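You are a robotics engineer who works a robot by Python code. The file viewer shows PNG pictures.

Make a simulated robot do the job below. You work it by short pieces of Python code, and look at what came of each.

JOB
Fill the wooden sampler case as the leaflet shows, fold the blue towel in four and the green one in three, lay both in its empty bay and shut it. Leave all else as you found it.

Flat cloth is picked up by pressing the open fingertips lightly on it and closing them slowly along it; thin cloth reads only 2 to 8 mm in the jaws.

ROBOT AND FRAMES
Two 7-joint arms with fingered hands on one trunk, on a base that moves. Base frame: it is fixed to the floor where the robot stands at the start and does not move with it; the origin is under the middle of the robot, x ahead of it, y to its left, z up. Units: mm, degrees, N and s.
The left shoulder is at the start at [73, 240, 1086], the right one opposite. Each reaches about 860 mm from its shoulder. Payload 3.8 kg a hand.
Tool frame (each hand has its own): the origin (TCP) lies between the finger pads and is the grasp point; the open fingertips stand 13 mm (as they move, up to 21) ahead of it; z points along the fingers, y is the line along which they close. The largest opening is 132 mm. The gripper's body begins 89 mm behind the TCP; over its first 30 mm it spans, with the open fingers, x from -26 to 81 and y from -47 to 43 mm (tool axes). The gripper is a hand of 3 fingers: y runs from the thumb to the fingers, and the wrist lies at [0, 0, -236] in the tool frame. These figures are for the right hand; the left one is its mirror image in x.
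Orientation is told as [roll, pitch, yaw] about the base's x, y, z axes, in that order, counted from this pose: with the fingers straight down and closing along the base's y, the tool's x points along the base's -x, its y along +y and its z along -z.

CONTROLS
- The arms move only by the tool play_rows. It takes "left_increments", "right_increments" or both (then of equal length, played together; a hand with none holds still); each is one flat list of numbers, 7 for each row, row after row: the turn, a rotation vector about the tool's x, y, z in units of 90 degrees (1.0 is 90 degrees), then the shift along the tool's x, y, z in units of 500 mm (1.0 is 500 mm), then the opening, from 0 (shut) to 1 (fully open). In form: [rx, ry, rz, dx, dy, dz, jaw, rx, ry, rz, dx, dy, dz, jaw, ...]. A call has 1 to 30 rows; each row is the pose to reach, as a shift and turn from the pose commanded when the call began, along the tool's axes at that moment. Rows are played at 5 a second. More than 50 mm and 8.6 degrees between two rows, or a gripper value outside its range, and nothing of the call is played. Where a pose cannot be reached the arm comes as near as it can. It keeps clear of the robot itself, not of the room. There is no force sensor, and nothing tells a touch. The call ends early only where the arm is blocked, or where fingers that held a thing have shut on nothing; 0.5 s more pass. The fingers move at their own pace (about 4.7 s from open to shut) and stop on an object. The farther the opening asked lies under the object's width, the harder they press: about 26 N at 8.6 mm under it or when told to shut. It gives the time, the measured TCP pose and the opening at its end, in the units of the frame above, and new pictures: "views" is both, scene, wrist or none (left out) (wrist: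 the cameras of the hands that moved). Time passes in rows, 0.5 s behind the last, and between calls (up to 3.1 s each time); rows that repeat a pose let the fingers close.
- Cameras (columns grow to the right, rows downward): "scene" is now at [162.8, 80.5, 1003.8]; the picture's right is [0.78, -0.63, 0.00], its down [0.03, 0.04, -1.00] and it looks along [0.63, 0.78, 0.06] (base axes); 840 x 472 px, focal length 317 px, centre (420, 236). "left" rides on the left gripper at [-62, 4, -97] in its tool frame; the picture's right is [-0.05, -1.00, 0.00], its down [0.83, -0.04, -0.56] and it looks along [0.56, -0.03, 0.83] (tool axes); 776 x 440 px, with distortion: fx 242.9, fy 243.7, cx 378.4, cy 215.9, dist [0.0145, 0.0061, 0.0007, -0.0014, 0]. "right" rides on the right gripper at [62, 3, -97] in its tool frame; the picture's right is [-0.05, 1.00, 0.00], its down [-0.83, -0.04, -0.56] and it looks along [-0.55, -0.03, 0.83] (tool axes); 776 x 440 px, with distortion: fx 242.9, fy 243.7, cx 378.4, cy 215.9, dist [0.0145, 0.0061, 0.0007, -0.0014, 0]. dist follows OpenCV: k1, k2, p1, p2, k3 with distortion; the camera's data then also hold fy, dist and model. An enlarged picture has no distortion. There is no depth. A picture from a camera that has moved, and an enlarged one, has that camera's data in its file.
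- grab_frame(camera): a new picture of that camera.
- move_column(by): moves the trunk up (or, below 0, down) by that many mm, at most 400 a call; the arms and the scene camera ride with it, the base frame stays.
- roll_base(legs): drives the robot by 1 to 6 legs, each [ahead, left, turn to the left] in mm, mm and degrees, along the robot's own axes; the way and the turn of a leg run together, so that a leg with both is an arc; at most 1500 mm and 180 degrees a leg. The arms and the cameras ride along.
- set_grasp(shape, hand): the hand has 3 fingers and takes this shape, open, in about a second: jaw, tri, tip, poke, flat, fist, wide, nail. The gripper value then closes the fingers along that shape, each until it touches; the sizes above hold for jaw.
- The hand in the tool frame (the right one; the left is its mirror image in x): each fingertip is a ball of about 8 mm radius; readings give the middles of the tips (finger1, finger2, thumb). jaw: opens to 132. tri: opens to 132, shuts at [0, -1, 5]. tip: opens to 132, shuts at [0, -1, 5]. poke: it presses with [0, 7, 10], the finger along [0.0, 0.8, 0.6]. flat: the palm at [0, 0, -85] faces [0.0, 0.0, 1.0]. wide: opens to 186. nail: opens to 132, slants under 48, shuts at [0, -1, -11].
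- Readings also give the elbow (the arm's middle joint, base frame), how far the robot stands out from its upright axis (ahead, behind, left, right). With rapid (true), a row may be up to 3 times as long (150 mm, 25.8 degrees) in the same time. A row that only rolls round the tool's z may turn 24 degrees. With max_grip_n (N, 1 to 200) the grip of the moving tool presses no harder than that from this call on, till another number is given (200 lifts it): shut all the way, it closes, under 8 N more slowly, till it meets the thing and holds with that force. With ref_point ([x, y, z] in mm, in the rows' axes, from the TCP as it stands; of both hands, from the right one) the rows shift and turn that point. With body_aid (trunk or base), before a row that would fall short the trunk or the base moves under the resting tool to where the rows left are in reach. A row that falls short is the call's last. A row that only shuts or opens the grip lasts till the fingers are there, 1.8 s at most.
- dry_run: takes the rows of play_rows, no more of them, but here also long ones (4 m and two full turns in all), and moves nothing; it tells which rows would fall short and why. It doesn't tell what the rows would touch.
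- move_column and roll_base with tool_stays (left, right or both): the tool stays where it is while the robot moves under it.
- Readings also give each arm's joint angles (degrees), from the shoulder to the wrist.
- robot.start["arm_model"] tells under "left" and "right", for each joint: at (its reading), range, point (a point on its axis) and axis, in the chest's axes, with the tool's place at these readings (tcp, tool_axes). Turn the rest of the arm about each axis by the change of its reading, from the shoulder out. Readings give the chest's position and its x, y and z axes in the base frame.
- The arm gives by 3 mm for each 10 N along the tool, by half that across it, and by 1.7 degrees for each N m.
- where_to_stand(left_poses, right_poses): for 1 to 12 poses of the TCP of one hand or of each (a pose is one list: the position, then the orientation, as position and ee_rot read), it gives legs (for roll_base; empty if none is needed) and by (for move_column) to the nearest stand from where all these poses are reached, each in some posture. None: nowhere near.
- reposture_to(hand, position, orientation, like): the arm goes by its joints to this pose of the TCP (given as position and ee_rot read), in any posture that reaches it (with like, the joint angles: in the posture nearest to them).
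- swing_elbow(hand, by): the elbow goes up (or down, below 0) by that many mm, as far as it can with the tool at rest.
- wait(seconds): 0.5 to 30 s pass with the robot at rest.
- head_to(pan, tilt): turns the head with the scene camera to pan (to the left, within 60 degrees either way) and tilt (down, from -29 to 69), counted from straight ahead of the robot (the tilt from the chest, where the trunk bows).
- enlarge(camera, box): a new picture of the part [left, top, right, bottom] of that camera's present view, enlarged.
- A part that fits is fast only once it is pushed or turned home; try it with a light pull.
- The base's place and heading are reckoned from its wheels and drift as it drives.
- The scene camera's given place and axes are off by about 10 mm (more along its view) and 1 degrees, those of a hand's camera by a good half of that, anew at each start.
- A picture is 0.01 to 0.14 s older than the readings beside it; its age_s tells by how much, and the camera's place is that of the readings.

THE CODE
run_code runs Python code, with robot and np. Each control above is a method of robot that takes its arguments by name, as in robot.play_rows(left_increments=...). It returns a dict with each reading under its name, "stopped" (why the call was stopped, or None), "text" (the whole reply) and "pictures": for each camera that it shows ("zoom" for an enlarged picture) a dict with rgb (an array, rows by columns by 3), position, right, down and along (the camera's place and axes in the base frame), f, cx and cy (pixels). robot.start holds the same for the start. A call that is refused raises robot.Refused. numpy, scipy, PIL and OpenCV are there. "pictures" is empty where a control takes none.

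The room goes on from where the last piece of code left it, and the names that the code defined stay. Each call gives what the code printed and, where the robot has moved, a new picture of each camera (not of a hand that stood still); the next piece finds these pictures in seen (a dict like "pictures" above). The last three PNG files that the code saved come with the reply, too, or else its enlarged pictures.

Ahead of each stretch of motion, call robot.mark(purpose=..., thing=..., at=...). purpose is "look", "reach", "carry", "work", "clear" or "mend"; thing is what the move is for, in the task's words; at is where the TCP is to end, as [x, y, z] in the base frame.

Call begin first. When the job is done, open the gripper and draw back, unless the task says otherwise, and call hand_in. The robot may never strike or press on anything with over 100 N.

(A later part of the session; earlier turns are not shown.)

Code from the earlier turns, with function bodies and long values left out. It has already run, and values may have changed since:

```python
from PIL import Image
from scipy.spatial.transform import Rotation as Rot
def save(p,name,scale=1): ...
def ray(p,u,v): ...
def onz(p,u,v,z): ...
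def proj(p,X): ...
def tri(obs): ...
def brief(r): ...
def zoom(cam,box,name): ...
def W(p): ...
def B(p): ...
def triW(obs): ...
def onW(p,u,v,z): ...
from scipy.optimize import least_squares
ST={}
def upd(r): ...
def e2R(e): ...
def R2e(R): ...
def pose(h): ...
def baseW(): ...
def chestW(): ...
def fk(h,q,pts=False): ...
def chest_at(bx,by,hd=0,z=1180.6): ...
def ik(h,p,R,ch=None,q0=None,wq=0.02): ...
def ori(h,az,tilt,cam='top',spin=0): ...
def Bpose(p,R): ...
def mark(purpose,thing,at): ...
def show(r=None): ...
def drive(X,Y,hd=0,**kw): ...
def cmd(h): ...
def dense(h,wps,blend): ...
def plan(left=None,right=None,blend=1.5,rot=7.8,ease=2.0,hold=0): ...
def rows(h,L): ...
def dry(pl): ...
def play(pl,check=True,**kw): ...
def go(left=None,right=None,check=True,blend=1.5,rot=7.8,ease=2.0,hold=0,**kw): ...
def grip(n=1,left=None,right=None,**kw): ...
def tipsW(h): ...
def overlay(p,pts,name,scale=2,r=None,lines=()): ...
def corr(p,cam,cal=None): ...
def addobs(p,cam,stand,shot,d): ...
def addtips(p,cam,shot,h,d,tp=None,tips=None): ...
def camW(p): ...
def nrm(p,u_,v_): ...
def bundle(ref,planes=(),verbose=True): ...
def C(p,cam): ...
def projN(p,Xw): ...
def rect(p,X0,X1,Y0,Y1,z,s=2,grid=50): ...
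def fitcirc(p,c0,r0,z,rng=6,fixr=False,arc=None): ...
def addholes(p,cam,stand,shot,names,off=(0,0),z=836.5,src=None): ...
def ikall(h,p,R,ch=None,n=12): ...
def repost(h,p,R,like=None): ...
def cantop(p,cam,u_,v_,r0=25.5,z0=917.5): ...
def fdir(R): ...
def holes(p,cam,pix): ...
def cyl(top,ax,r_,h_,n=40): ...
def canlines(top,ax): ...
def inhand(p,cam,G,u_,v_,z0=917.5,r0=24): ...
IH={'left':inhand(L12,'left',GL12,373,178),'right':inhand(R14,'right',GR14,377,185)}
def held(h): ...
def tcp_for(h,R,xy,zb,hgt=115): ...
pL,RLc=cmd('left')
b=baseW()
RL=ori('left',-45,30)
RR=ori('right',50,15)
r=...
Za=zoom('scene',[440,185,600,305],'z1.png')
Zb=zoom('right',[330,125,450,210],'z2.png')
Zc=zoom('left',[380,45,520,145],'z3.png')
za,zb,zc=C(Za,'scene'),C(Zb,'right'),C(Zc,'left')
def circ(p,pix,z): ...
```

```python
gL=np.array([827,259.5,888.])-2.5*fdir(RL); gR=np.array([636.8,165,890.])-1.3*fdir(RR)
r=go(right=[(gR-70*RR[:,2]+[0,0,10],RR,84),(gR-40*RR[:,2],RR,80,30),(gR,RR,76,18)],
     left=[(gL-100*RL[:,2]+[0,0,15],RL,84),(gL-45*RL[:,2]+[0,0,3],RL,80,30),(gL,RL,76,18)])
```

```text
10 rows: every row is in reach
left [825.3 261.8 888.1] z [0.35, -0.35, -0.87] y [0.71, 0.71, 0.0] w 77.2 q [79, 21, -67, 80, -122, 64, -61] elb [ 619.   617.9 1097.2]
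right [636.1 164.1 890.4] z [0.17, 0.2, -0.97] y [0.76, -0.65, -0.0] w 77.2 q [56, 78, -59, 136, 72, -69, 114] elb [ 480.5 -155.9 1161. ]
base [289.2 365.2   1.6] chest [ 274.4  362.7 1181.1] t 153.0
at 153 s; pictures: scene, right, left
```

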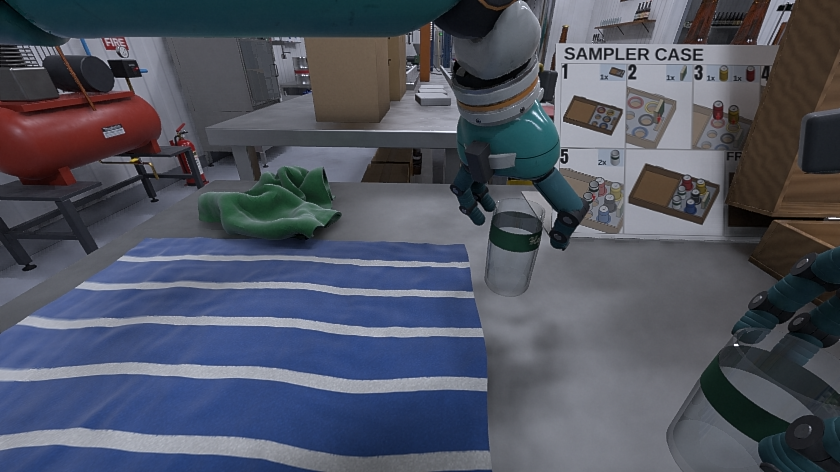

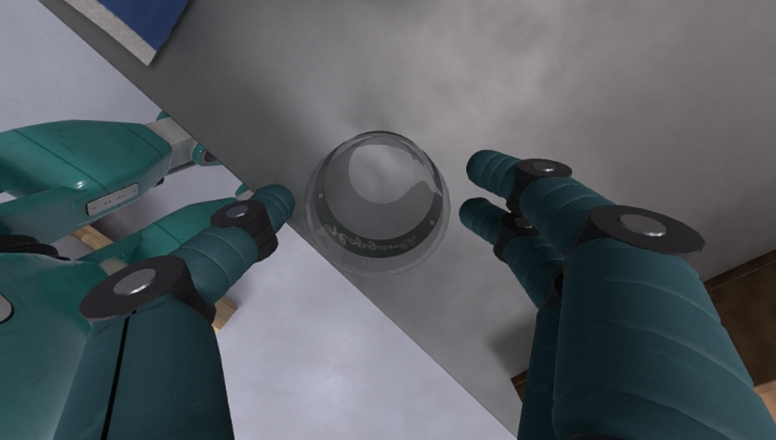

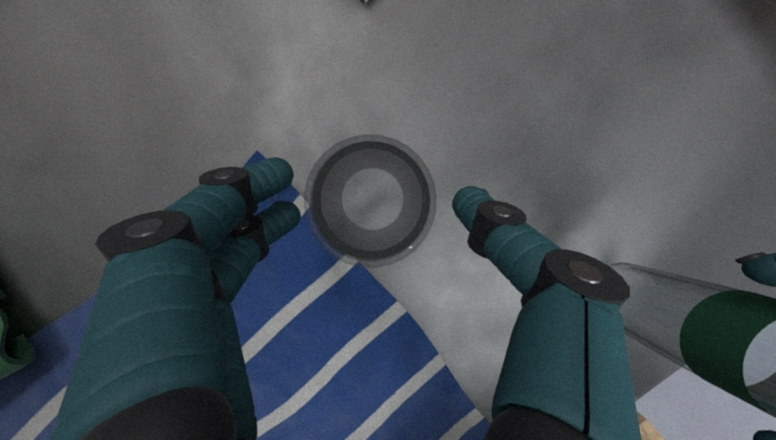

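```python
r=grip(2,left=40,right=40,max_grip_n=14)
Zb=zoom('right',[250,110,510,295],'z2.png'); Zc=zoom('left',[250,110,510,295],'z3.png')
```

```text
{'left': (46.9, [[-12.3, 31.3, 5.2], [12.2, 31.0, 4.6], [-0.9, -32.5, 4.2]]), 'right': (45.2, [[12.4, 31.8, 5.3], [-12.7, 29.8, 4.1], [-0.3, -31.0, 4.2]])}
at 155 s; pictures: scene, right, left, z2.png, z3.png
```

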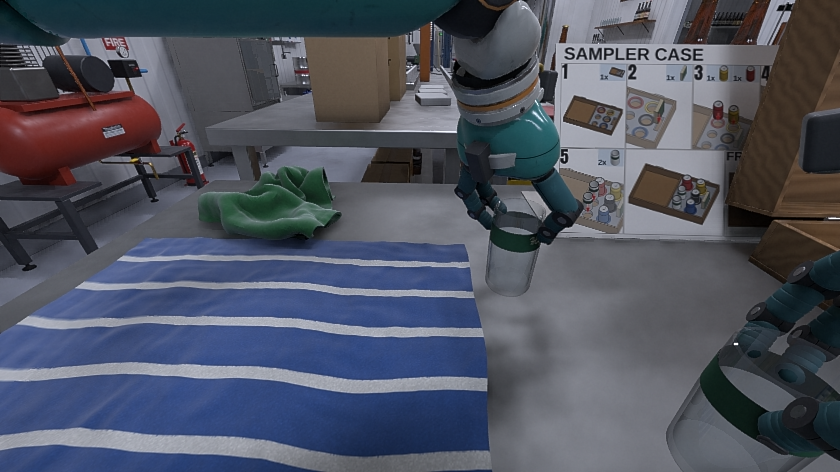

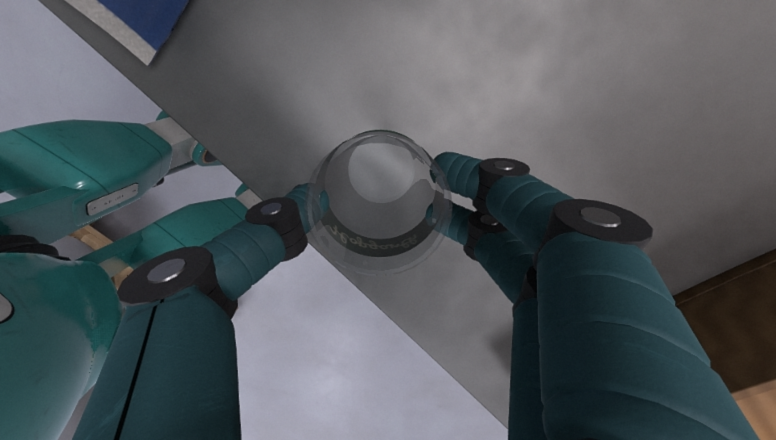

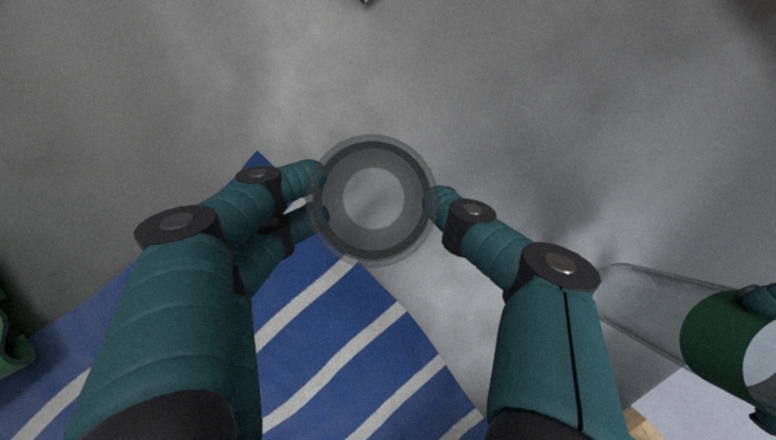

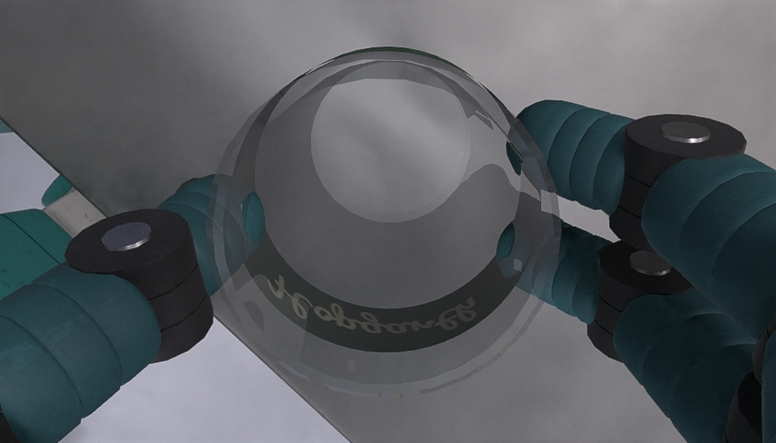

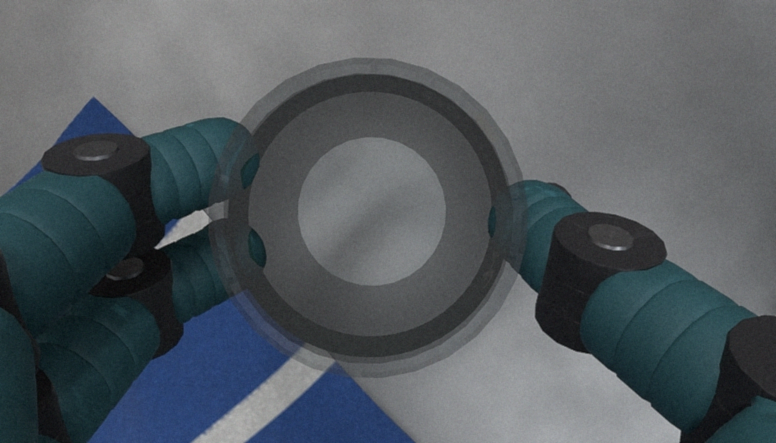

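```python
zb,zc=C(Zb,'right'),C(Zc,'left')
a=circ(zb,[(210,232),(561,225),(385,397),(262,345),(510,345)],907); a2=circ(zb,[(311,143),(470,140),(390,222),(390,62)],812); print(a,a2)
c_=circ(zc,[(208,215),(529,215),(370,57),(370,378)],907); c2=circ(zc,[(298,211),(446,211),(372,137),(372,286)],812); print(c_,c2)
for h,cc_ in(('right',(a+a2)/2),('left',(c_+c2)/2)):
    p,R=pose(h); IH[h]=(R.T@(np.array([cc_[0],cc_[1],907])-p),R.T@np.array([0,0,1.]))
b=baseW()
mark('carry','the two glasses',[733,-415,894])
r=go(left=[(gL+[0,0,70],None,None,22),([b[0]+480,b[1]+60,1030],RL,None,35)],
     right=[(gR+[0,0,70],None,None,22),([b[0]+360,b[1]-200,1040],RR,None,35)])
if r and not r.get('stopped'):
    r=drive(275,-360); show(r)
```

```text
[637.7 164.   26.9] [638.1 164.8  24.4]
[825.9 261.3  27.1] [826.7 259.9  24.6]
11 rows: every row is in reach
left [ 769.   425.6 1029.7] z [0.35, -0.35, -0.87] y [0.71, 0.71, 0.0] w 46.9 q [78, 52, -52, 114, -105, 78, -61] elb [ 579.7  779.1 1164. ]
right [ 649.3  165.3 1040.2] z [0.17, 0.19, -0.97] y [0.76, -0.64, 0.0] w 45.2 q [74, 84, -48, 134, 99, -82, 111] elb [ 486.1 -150.2 1234. ]
base [289.2 365.1   1.6] chest [ 274.5  362.6 1181.3] t 157.3
left [ 753.8 -321.2 1029.2] z [0.34, -0.36, -0.87] y [0.73, 0.68, 0.0] w 46.9 q [78, 52, -52, 114, -105, 78, -61] elb [ 576.6   39.4 1163.9]
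right [ 624.7 -576.6 1039.9] z [0.17, 0.19, -0.97] y [0.74, -0.67, 0.0] w 44.9 q [74, 84, -48, 134, 99, -82, 111] elb [ 449.2 -885.9 1232.9]
base [ 268.7 -365.    -0.5] chest [ 257.3 -365.8 1181.2] t 163.8
at 164 s; pictures: scene, right, left
```

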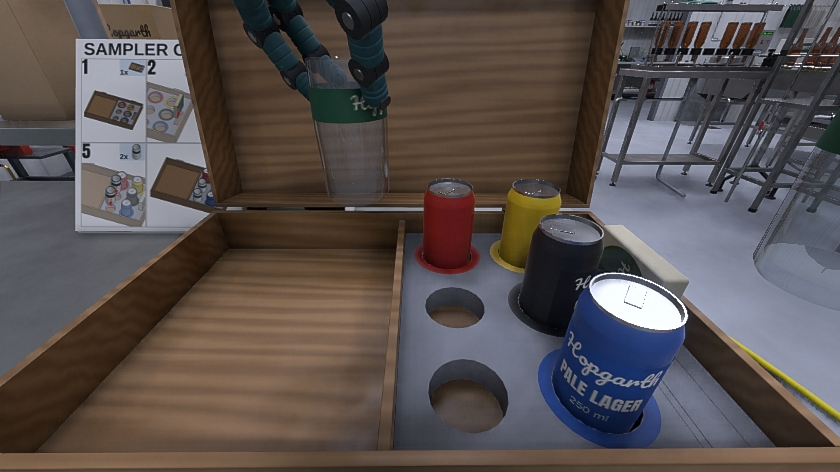

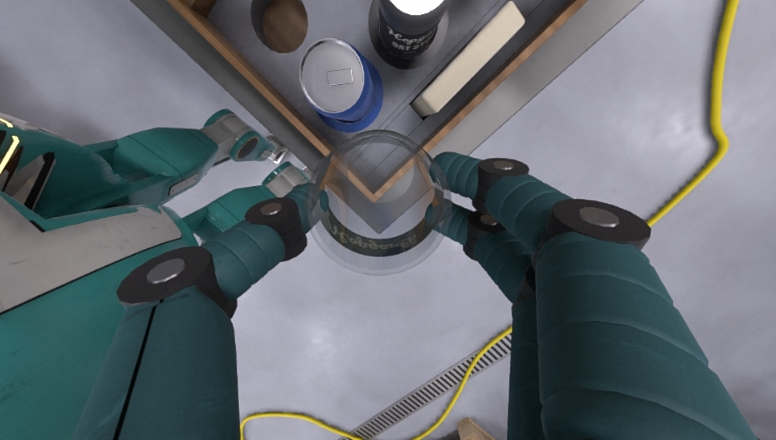

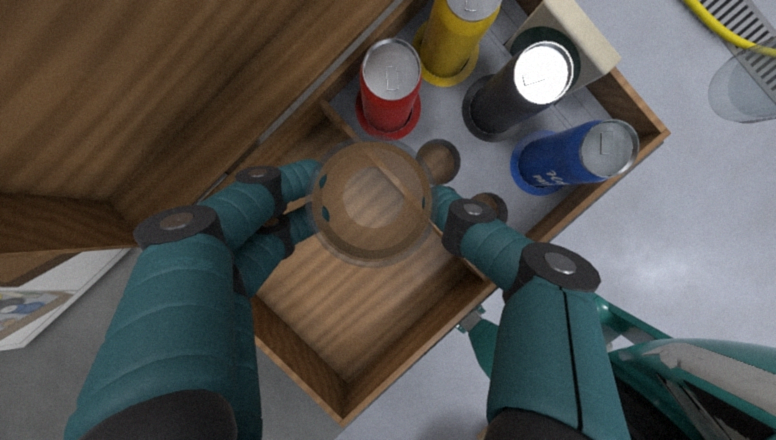

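```python
hs=holes(seen['scene'],'scene',dict(hG2=(455,307),hG1=(468,395)))
hl=holes(seen['left'],'left',dict(hG2=(437,161))); hr=holes(seen['right'],'right',dict(hG1=(279,22)))
t2=hl['hG2'][:2]+[-1,0]
mark('carry','the first glass',tcp_for('left',RL,t2,809,104))
r=go(left=[(tcp_for('left',RL,t2,925,104),RL,None,35),(tcp_for('left',RL,t2,847,104),RL,None,20)],blend=1.0)
Za=zoom('scene',[370,235,550,345],'z1.png'); Zc=zoom('left',[290,130,460,270],'z3.png')
```

```text
scene hG2 [ 736.7 -406.6  836.5] d [3.1 9.2] 29.2 72
scene hG1 [ 644.  -404.7  836.5] d [3.  9.6] 29.1 72
left hG2 [ 731.6 -412.3  836.5] d [-1.9  3.5] 28.7 60
right hG1 [ 647.8 -404.9  836.5] d [6.8 9.5] 29.1 47
9 rows: every row is in reach
left [ 729.4 -410.5  932.1] z [0.35, -0.36, -0.86] y [0.71, 0.71, -0.0] w 46.9 q [75, 37, -64, 111, -124, 74, -47] elb [ 598.9  -32.7 1108.2]
right [ 624.2 -576.3 1040.2] z [0.17, 0.19, -0.97] y [0.74, -0.67, 0.0] w 44.9 q [74, 84, -48, 134, 99, -82, 111] elb [ 449.2 -886.  1234. ]
base [ 268.6 -364.9   -0.5] chest [ 256.7 -365.5 1181.5] t 166.1
at 166 s; pictures: scene, left, z1.png, z3.png
```

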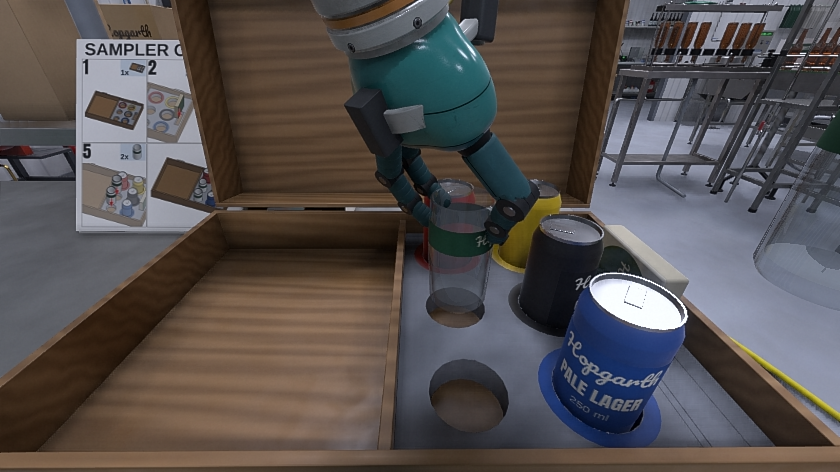

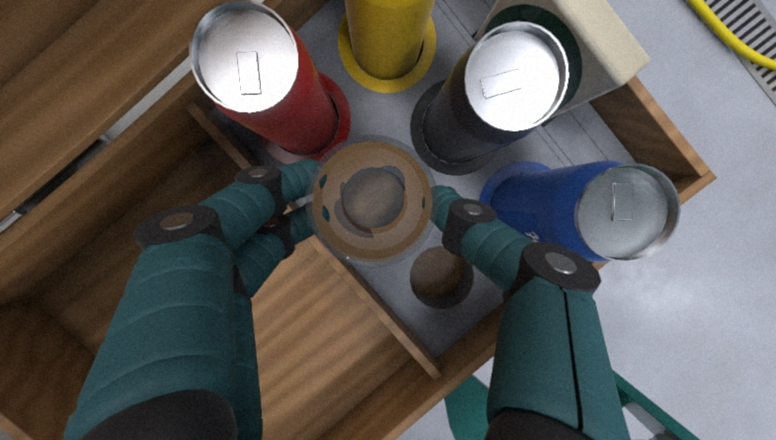

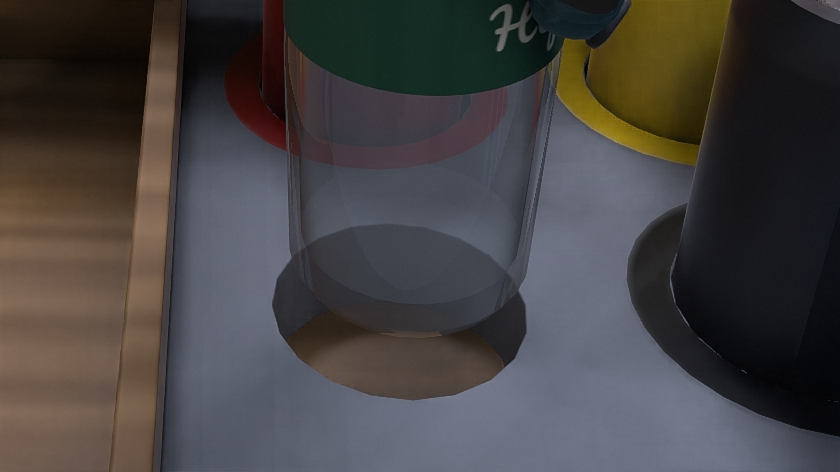

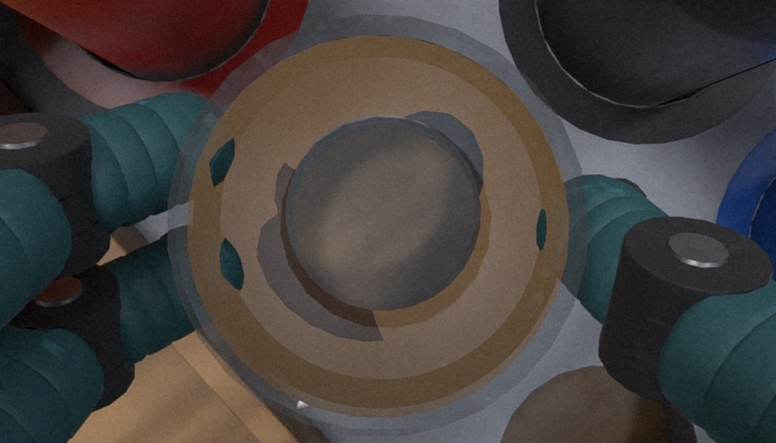

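```python
p0_=cmd('left')[0]+[-0.8,1.6,0]
r=go(left=[(p0_+[0,0,-4],None,None,5),(p0_+[0,0,-36.5],None,None,8)],blend=0.3,ease=1)
```

```text
6 rows: every row is in reach
left [ 729.  -409.   896.5] z [0.35, -0.36, -0.86] y [0.71, 0.71, -0.0] w 46.9 q [72, 36, -66, 109, -128, 71, -47] elb [ 592.3  -30.1 1089.1]
right [ 624.2 -576.3 1040.2] z [0.17, 0.19, -0.97] y [0.74, -0.67, 0.0] w 44.9 q [74, 84, -48, 134, 99, -82, 111] elb [ 449.2 -886.  1234. ]
base [ 268.6 -364.9   -0.5] chest [ 256.7 -365.5 1181.5] t 167.7
at 168 s; pictures: scene, left
```

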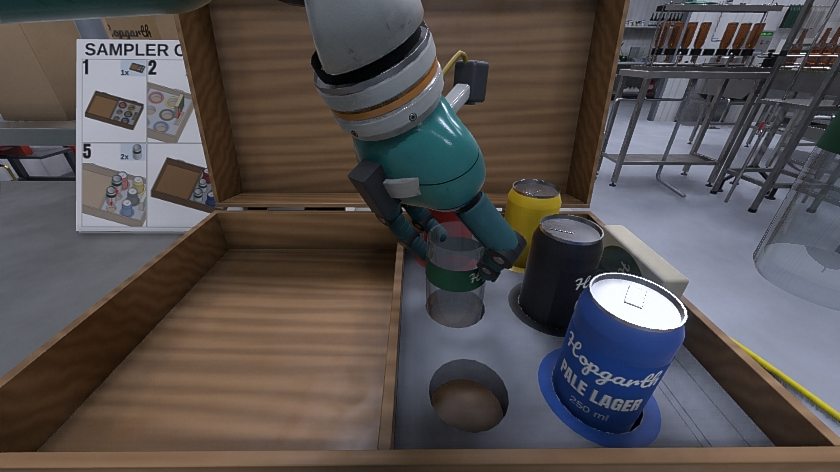

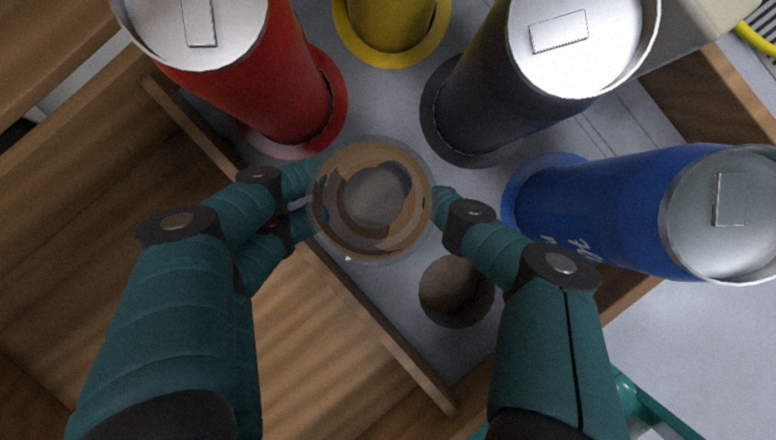

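```python
mark('clear','the first glass',[740,-140,1050])
r=grip(1,left=64)
pL,RLc=cmd('left'); pR,_=cmd('right'); b=baseW(); restL=np.array([b[0]+450,b[1]+230,1050])
t1=hr['hG1'][:2]+[-0.7,-0.3]
mark('carry','the second glass',tcp_for('right',RR,t1,809,104))
r=go(left=[(pL-45*RLc[:,2]+[0,0,12],None,66,22),(restL,ori('left',-45,25),70,35),(restL,None,70),(restL,None,70)],
     right=[(pR,None,None),(pR+[15,40,0],None,None,35),(tcp_for('right',RR,t1,945,104),RR,None,35),(tcp_for('right',RR,t1,847,104),RR,None,20)],blend=1.0)
Za=zoom('scene',[370,320,570,445],'z1.png'); Zc=zoom('right',[290,110,470,280],'z3.png')
```

```text
{'left': (63.4, [[-12.1, 39.3, 5.1], [11.4, 39.6, 5.2], [-0.1, -40.5, 3.9]])}
22 rows: every row is in reach
left [ 718.1 -134.4 1050.4] z [0.3, -0.3, -0.9] y [0.71, 0.71, -0.0] w 69.3 q [66, 84, -42, 120, -84, 73, -81] elb [ 450.6  158.3 1215. ]
right [ 645.2 -405.2  934.4] z [0.17, 0.2, -0.97] y [0.77, -0.64, -0.0] w 44.9 q [79, 47, -66, 124, 73, -82, 132] elb [ 581.4 -750.6 1149.1]
base [ 268.6 -364.9   -0.5] chest [ 257.1 -365.5 1181.2] t 173.6
at 174 s; pictures: scene, right, left, z1.png, z3.png
```

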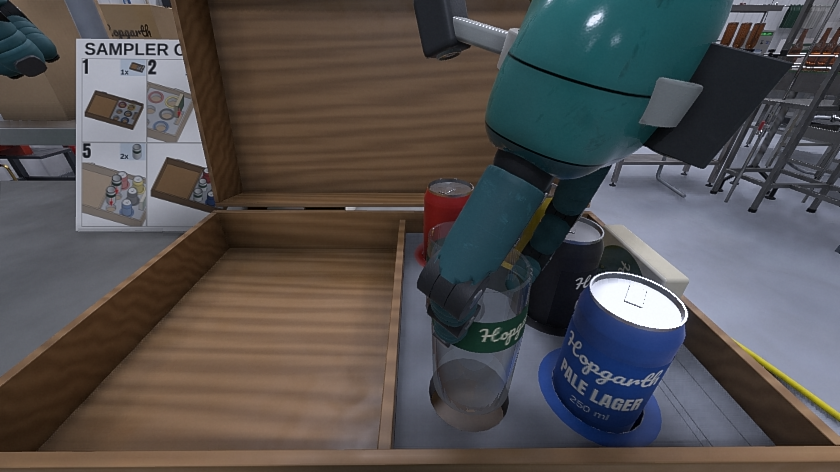

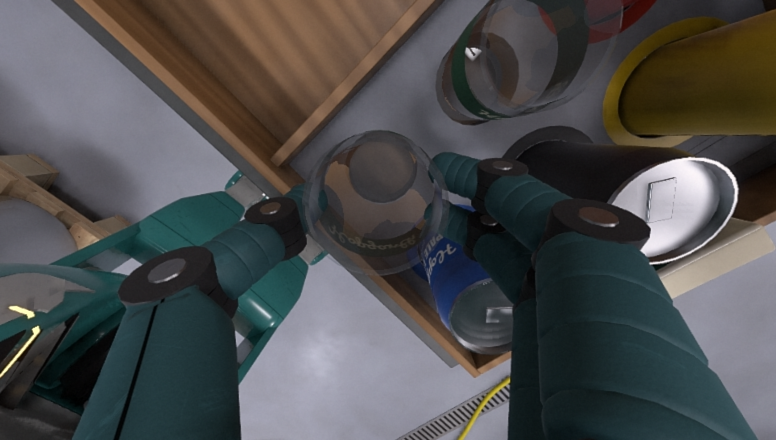

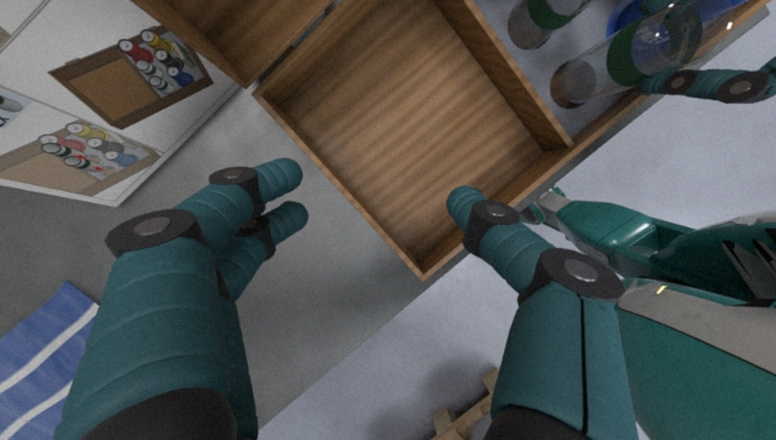

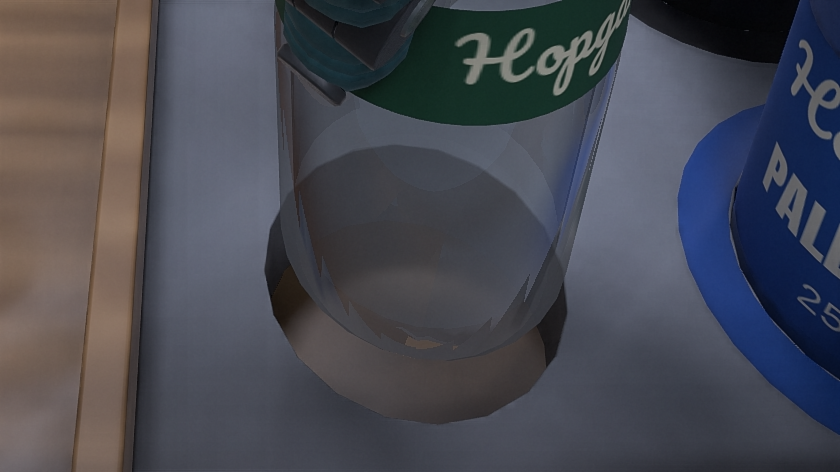

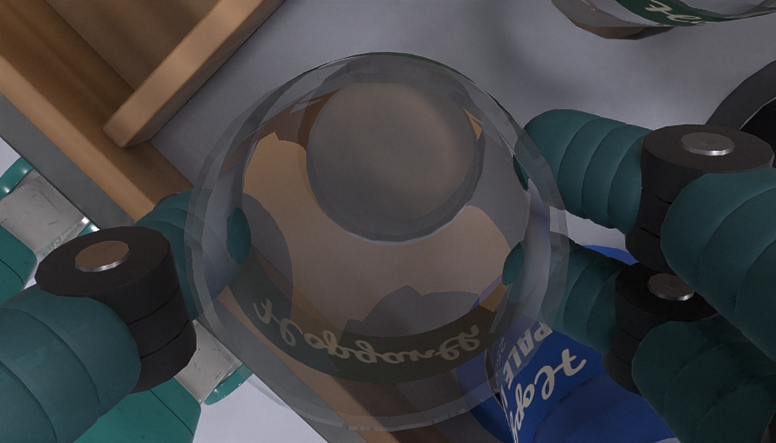

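```python
za=C(Za,'scene'); print(circ(za,[(265,265),(330,390),(438,423),(535,385),(567,300),(400,145)],836.5),circ(za,[(283,240),(330,320),(430,361),(530,330),(566,270)],846))
p0_=cmd('right')[0]+[0,0.5,0]
r=go(right=[(p0_+[0,0,-35.5],None,None,8)],ease=1)
```

```text
[ 643.8 -404.9   29.3] [ 647.3 -406.2   27.5]
6 rows: every row is in reach
left [ 718.  -134.4 1050.4] z [0.3, -0.3, -0.9] y [0.71, 0.71, -0.0] w 69.3 q [66, 84, -42, 120, -84, 73, -81] elb [ 450.6  158.3 1215. ]
right [ 645.  -405.   899.3] z [0.17, 0.2, -0.97] y [0.77, -0.64, 0.0] w 45.2 q [75, 46, -69, 123, 68, -80, 131] elb [ 577.6 -749.8 1127. ]
base [ 268.6 -364.9   -0.5] chest [ 257.  -365.5 1181.2] t 175.3
at 175 s; pictures: scene, right
```

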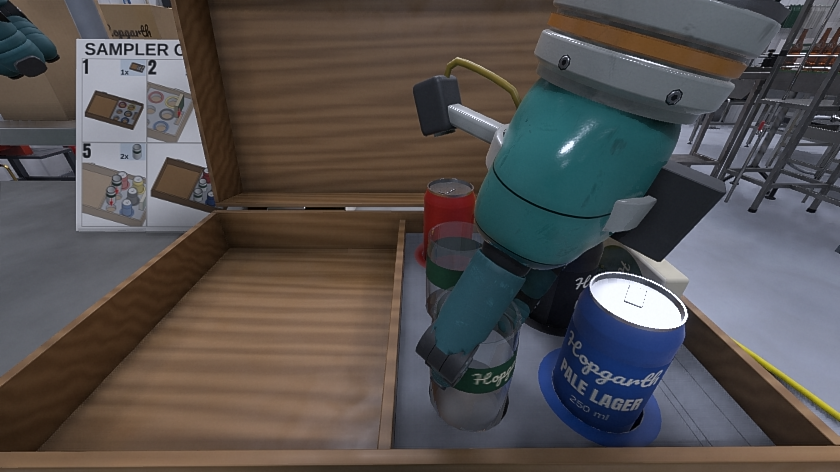

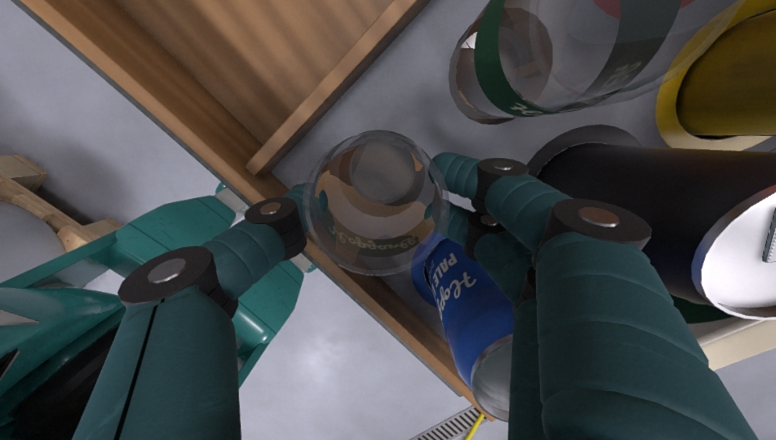

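```python
mark('clear','the second glass',[720,-610,1030])
r=grip(1,right=62)
pR,RRc=cmd('right'); b=baseW(); RL=ori('left',-90,0); RR=ori('right',90,0)
r=go(right=[(pR+[-3,-3,55],None,63,22),([680,-470,1020],ori('right',65,10),55,35),([b[0]+490,b[1]-235,1030],RR,36,35)],
     left=[(None,None,65),(None,None,55),([b[0]+490,b[1]+235,1030],RL,36)])
Sfilled=r['pictures'].get('scene') or robot.grab_frame(camera='scene')['pictures']['scene']; save(Sfilled,'filled.png')
if r and not r.get('stopped'):
    mark('reach','the blue towel',[900,552,815])
    r=drive(290,540); r=upd(robot.head_to(pan=0,tilt=42)); show(r)
```

```text
{'right': (61.4, [[11.9, 37.9, 5.1], [-11.9, 38.4, 4.9], [-1.1, -39.8, 3.9]])}
14 rows: every row is in reach
left [ 758.1 -129.7 1029.7] z [-0.0, -0.0, -1.0] y [1.0, -0.0, -0.0] w 37.6 q [82, 63, -55, 95, -88, 102, -129] elb [ 550.7   77.3 1205. ]
right [ 758.9 -600.3 1029.6] z [-0.0, 0.0, -1.0] y [1.0, -0.0, -0.0] w 36.3 q [86, 62, -60, 94, 94, -99, 50] elb [ 548.  -806.6 1216.9]
base [ 268.6 -364.9   -0.5] chest [ 256.6 -365.5 1181.5] t 179.6
left [ 778.   762.7 1030.1] z [0.0, -0.0, -1.0] y [1.0, 0.01, -0.0] w 37.6 q [82, 63, -55, 95, -88, 102, -129] elb [ 568.7  967.7 1205. ]
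right [ 783.3  292.1 1029.8] z [0.0, 0.0, -1.0] y [1.0, 0.01, 0.0] w 36.3 q [86, 62, -60, 94, 94, -99, 50] elb [ 574.9   84.  1217. ]
base [293.8 518.7   0. ] chest [ 279.3  521.1 1181.4] t 188.9
at 189 s; pictures: scene, right, left, filled.png
```

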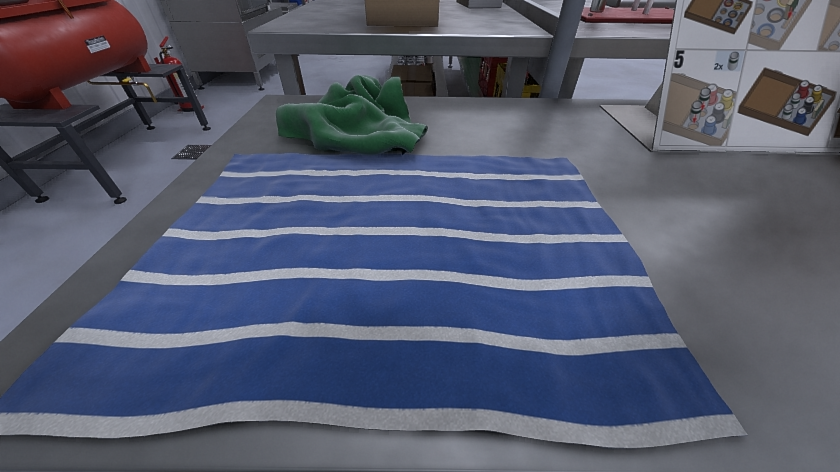

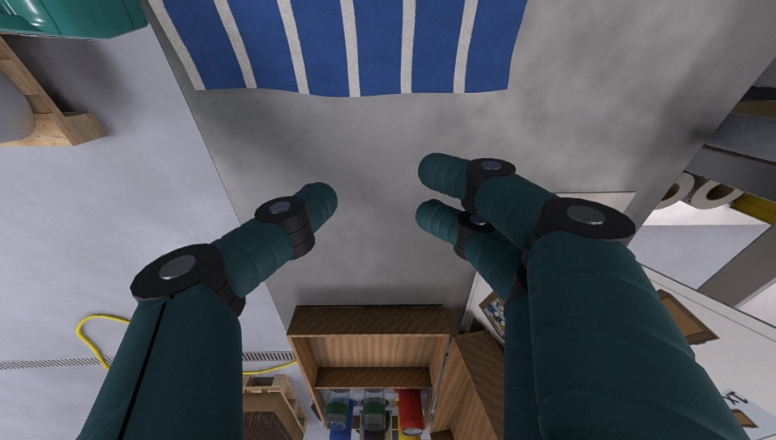

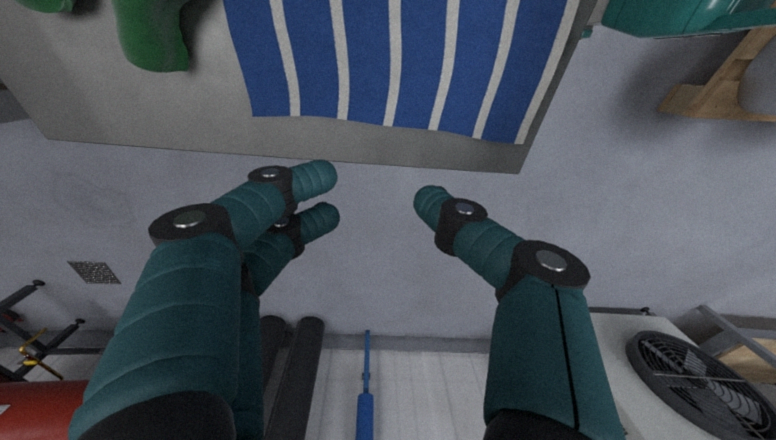

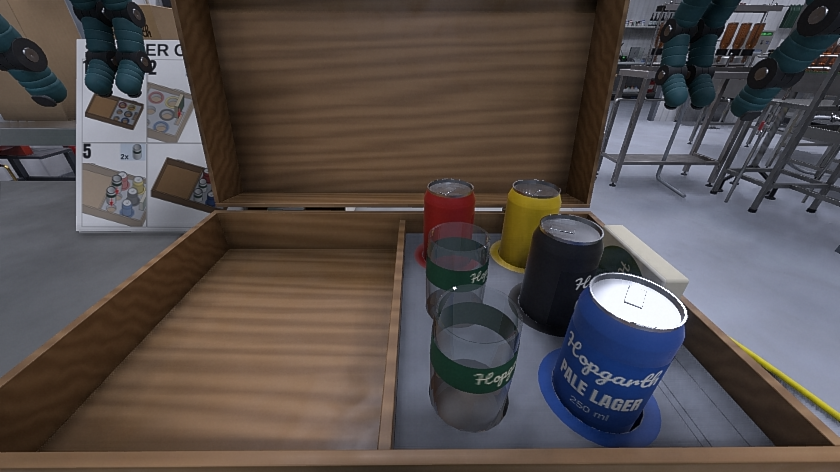

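```python
S21=seen['scene'];R21=seen['right'];L21=seen['left']; s,rr_,ll=C(S21,'scene'),C(R21,'right'),C(L21,'left')
ZT=803
print('BR',onW(s,568,158,ZT+2),onW(rr_,508,90,ZT+2),triW([(s,568,158),(rr_,508,90)]))
print('FR',onW(s,746,435,ZT+2),onW(rr_,195,90,ZT+2),triW([(s,746,435),(rr_,195,90)]))
print('BL',onW(s,234,154,ZT+2),onW(ll,252,116,ZT+2),triW([(s,234,154),(ll,252,116)]))
print('FL',onW(ll,523,144,ZT+2))
print('table',onW(ll,519,174,ZT),onW(ll,47,139,ZT),onW(s,264,96,ZT))
Image.fromarray(rect(s,500,1200,100,880,ZT+2,1.3)).save('a.png')
```

```text
BR [931.4 297.9 805. ] [933.  300.9 805. ] (array([931.9, 299.6, 805.4]), [1.7, 1.7])
FR [571.9 317.3 805. ] [572.3 317.7 805. ] (array([572. , 317.5, 804.9]), [0.2, 0.2])
BL [939.9 787.7 805. ] [935.6 779.4 805. ] (array([931.8, 780.1, 810. ]), [2.3, 2.3])
FL [580.2 795.3 805. ]
table [567.9 838.9 803. ] [1203.2  827.1  803. ] [1194.7  832.9  803. ]
at 189 s; pictures: a.png
```

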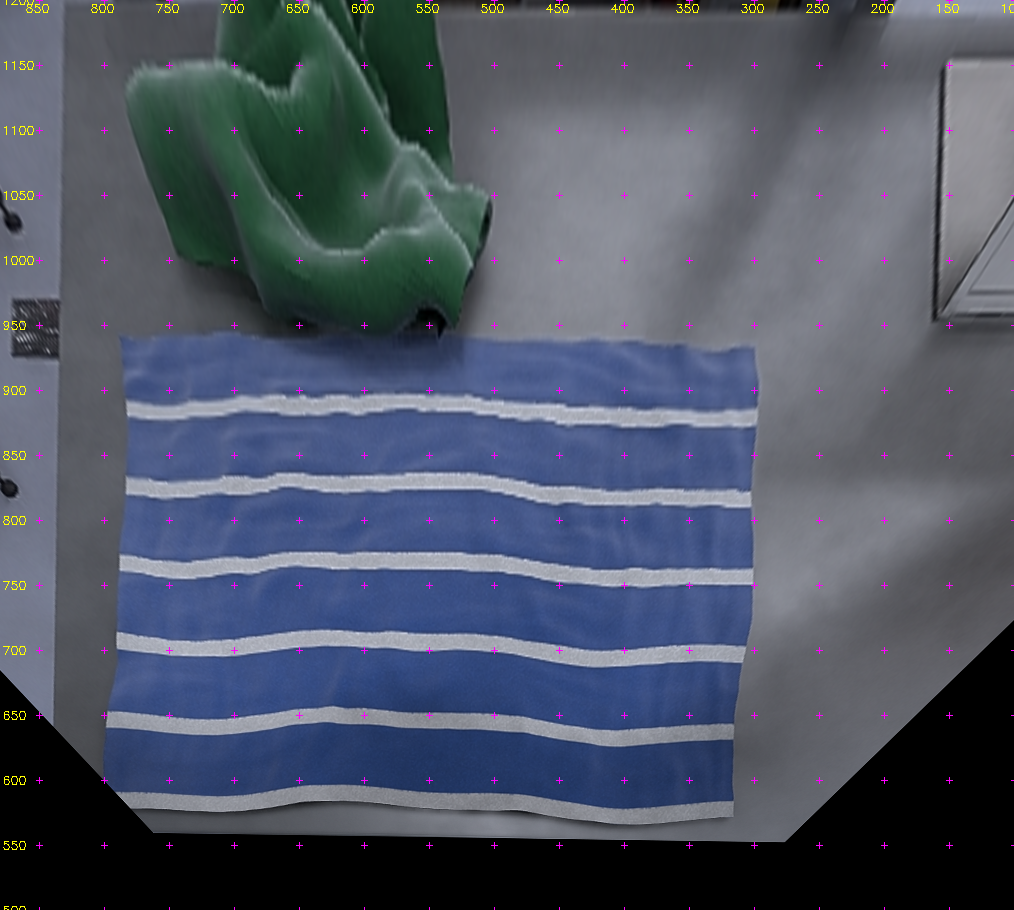

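```python
gL=np.array([906,759,824.]); gR=np.array([904,321,824.])
mark('reach','the blue towel',gR)
r=go(left=[(gL+[-15,0,70],RL,36),(gL,RL,36,20)],right=[(gR+[-15,0,70],RR,36),(gR,RR,36,20)])
```

```text
11 rows: every row is in reach
left [905.9 759.  824.1] z [-0.0, 0.0, -1.0] y [1.0, 0.0, -0.0] w 37.6 q [77, 34, -65, 42, -101, 81, -158] elb [ 623.1  842.1 1113. ]
right [903.8 320.9 823.8] z [-0.0, 0.0, -1.0] y [1.0, -0.0, -0.0] w 36.3 q [78, 31, -66, 42, 79, -81, 26] elb [ 628.2  218.4 1113. ]
base [293.8 518.7   0. ] chest [ 279.2  521.2 1181.4] t 191.4
at 191 s; pictures: scene, right, left
```

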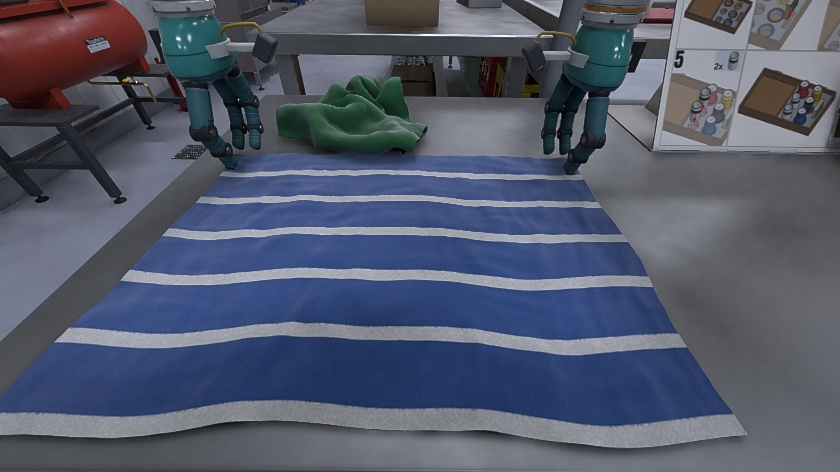

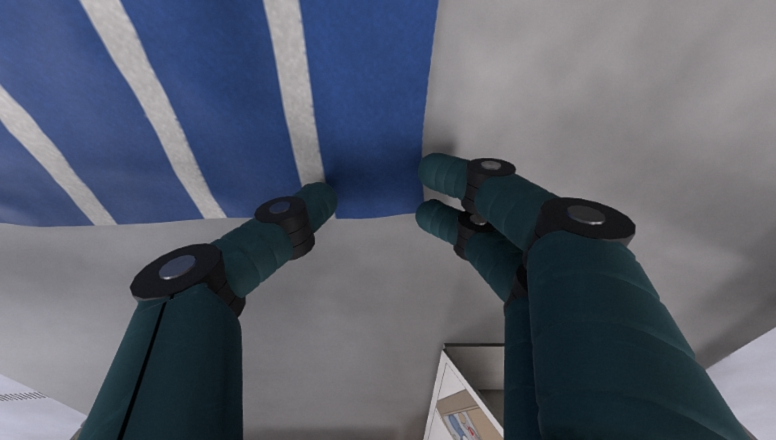

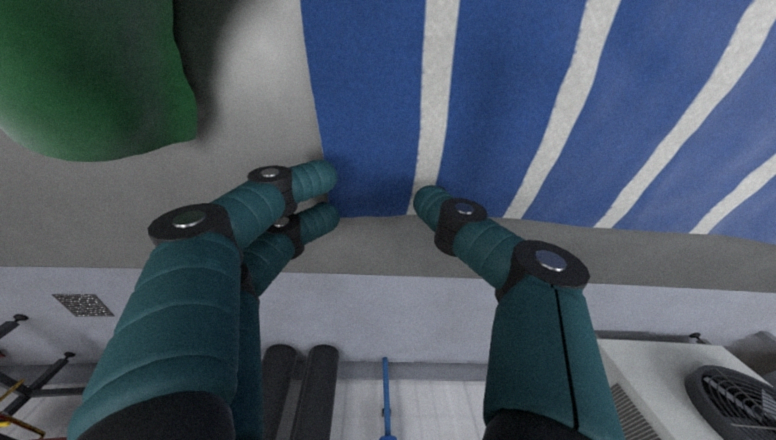

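```python
rr_,ll=C(seen['right'],'right'),C(seen['left'],'left')
eR=onW(rr_,423,150,805); sR=onW(rr_,380,218,805); eL=onW(ll,323,155,805); sL=onW(ll,375,216,805); print(eR,sR,eL,sL,tipsW('right'),tipsW('left'))
gR=np.array([eR[0]-4-26,sR[1]+21,815.]); gL=np.array([eL[0]-4-26,sL[1]-21,815.]); print(gL,gR)
r=go(left=[(gL+[0,0,6],RL,36,4),(gL,RL,36,3)],right=[(gR+[0,0,6],RR,36,4),(gR,RR,36,3)],ease=1,blend=0.3)
print(ST['left_fingertips'],ST['right_fingertips'])
```

```text
[926.2 336.6 805. ] [904.2 299.8 805. ] [932.4 744.3 805. ] [904.5 780.6 805. ] [array([930. , 332.8, 818.5]), array([929.5, 309.1, 818.9]), array([876.9, 320.6, 820.3])] [array([932. , 747. , 819.7]), array([932.3, 771.3, 819.7]), array([877.4, 759.4, 821. ])]
[902.4 759.6 815. ] [896.2 320.8 815. ]
6 rows: every row is in reach
left [902.2 760.  815.3] z [0.0, 0.0, -1.0] y [1.0, 0.0, 0.0] w 37.6 q [76, 34, -65, 42, -101, 80, -158] elb [ 621.5  843.5 1109. ]
right [896.7 320.8 817.7] z [0.0, 0.0, -1.0] y [1.0, -0.0, 0.0] w 35.3 q [78, 33, -69, 46, 81, -79, 28] elb [ 625.7  208.7 1113. ]
base [293.8 518.6   0. ] chest [ 278.2  521.3 1181.7] t 193.8
[[-12.0, 26.2, 4.3], [12.3, 26.5, 4.4], [0.4, -28.4, 3.2]] [[11.9, 26.2, 5.2], [-11.9, 25.1, 4.7], [-0.4, -26.8, 3.6]]
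at 194 s; pictures: scene, right, left
```

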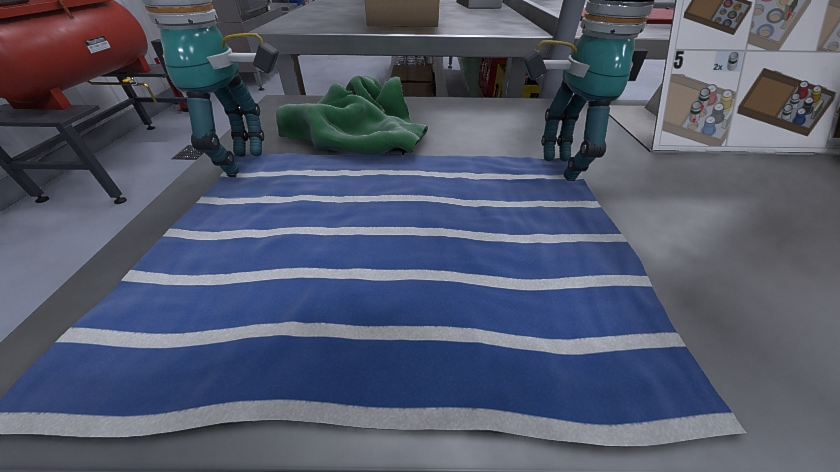

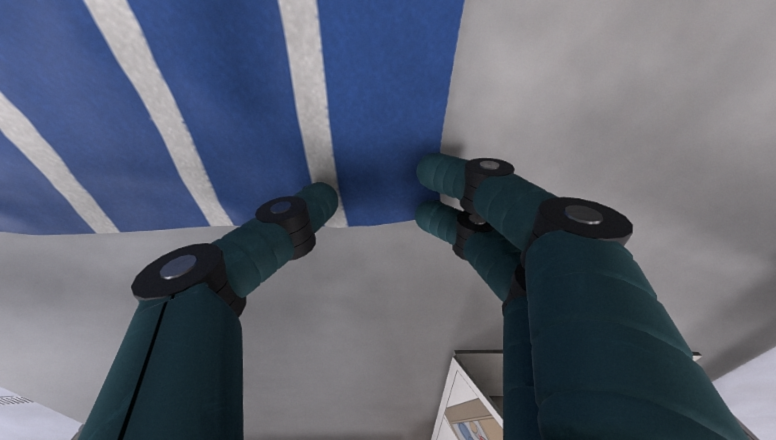

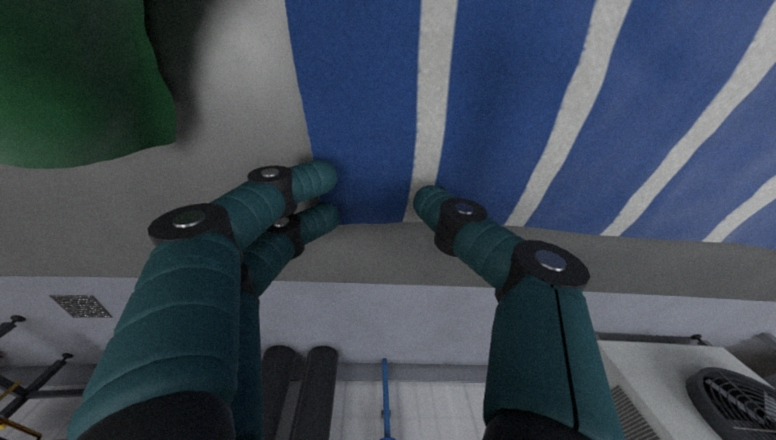

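```python
def lean(R,deg,axis='y'): return Rot.from_euler(axis,deg,degrees=True).as_matrix()@R
RL2,RR2=lean(RL,-1.5),lean(RR,-1.5)
gL[2]=811.8; gR[2]=815.0
r=go(left=[(gL,RL2,36,3)],right=[(gR,RR2,36,3)],ease=0)
zl=pose('left')[0][2]-gL[2]; print('left press',zl)
if zl>1.2:
    ws=np.linspace(33,0,12)
    pl={'left':[(gL,RL2,w/132) for w in ws]+[(gL,RL2,0)]*3,'right':[(gR,RR2,w/132) for w in ws]+[(gR,RR2,0)]*3}
    r=play(pl,False,max_grip_n=26); show(r); print(ST['left_fingertips'],ST['right_fingertips'])
```

```text
2 rows: every row is in reach
left [902.4 759.5 812.6] z [0.02, -0.0, -1.0] y [1.0, -0.0, 0.02] w 37.3 q [75, 35, -65, 46, -102, 79, -156] elb [ 618.5  851.4 1107. ]
right [896.4 320.9 817.9] z [0.02, 0.0, -1.0] y [1.0, -0.0, 0.02] w 36.0 q [77, 34, -69, 49, 80, -78, 30] elb [ 624.2  201.8 1112.9]
base [293.8 518.7   0. ] chest [ 278.1  521.4 1181.7] t 195.4
left press 0.8000000000000682
at 195 s; pictures: scene
```

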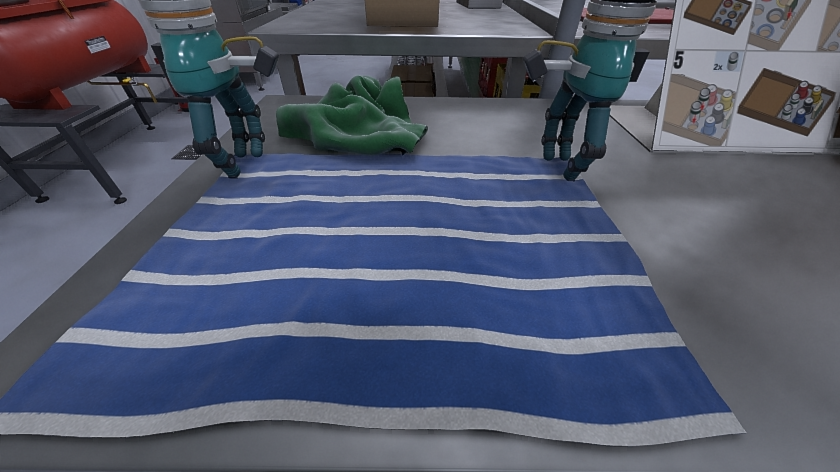

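```python
gL[2]=810.2
ws=[36,32,28,24,20,16,0,0,0]
pl={'left':[(gL,RL2,w/132) for w in ws],'right':[(gR,RR2,w/132) for w in ws]}
r=play(pl,False,max_grip_n=26); show(r); print(ST['left_fingertips'],ST['right_fingertips'])
Zb=zoom('right',[260,110,500,260],'z2.png'); Zc=zoom('left',[260,110,500,260],'z3.png')
```

```text
left [902.3 758.8 810.5] z [0.03, -0.0, -1.0] y [1.0, 0.0, 0.03] w 7.6 q [75, 35, -65, 46, -102, 78, -156] elb [ 618.6  852.4 1105.9]
right [896.  321.3 816.3] z [0.02, 0.0, -1.0] y [1.0, -0.0, 0.02] w 8.2 q [77, 34, -69, 49, 80, -78, 30] elb [ 623.8  200.9 1112. ]
base [293.8 518.7   0. ] chest [ 278.5  521.3 1181.7] t 198.9
[[-11.4, 6.9, 3.0], [11.9, 7.2, 2.0], [-0.4, -6.9, 0.7]] [[12.1, 7.6, 3.5], [-12.2, 4.7, 1.5], [0.2, -5.4, -0.1]]
at 199 s; pictures: scene, right, left, z2.png, z3.png
```

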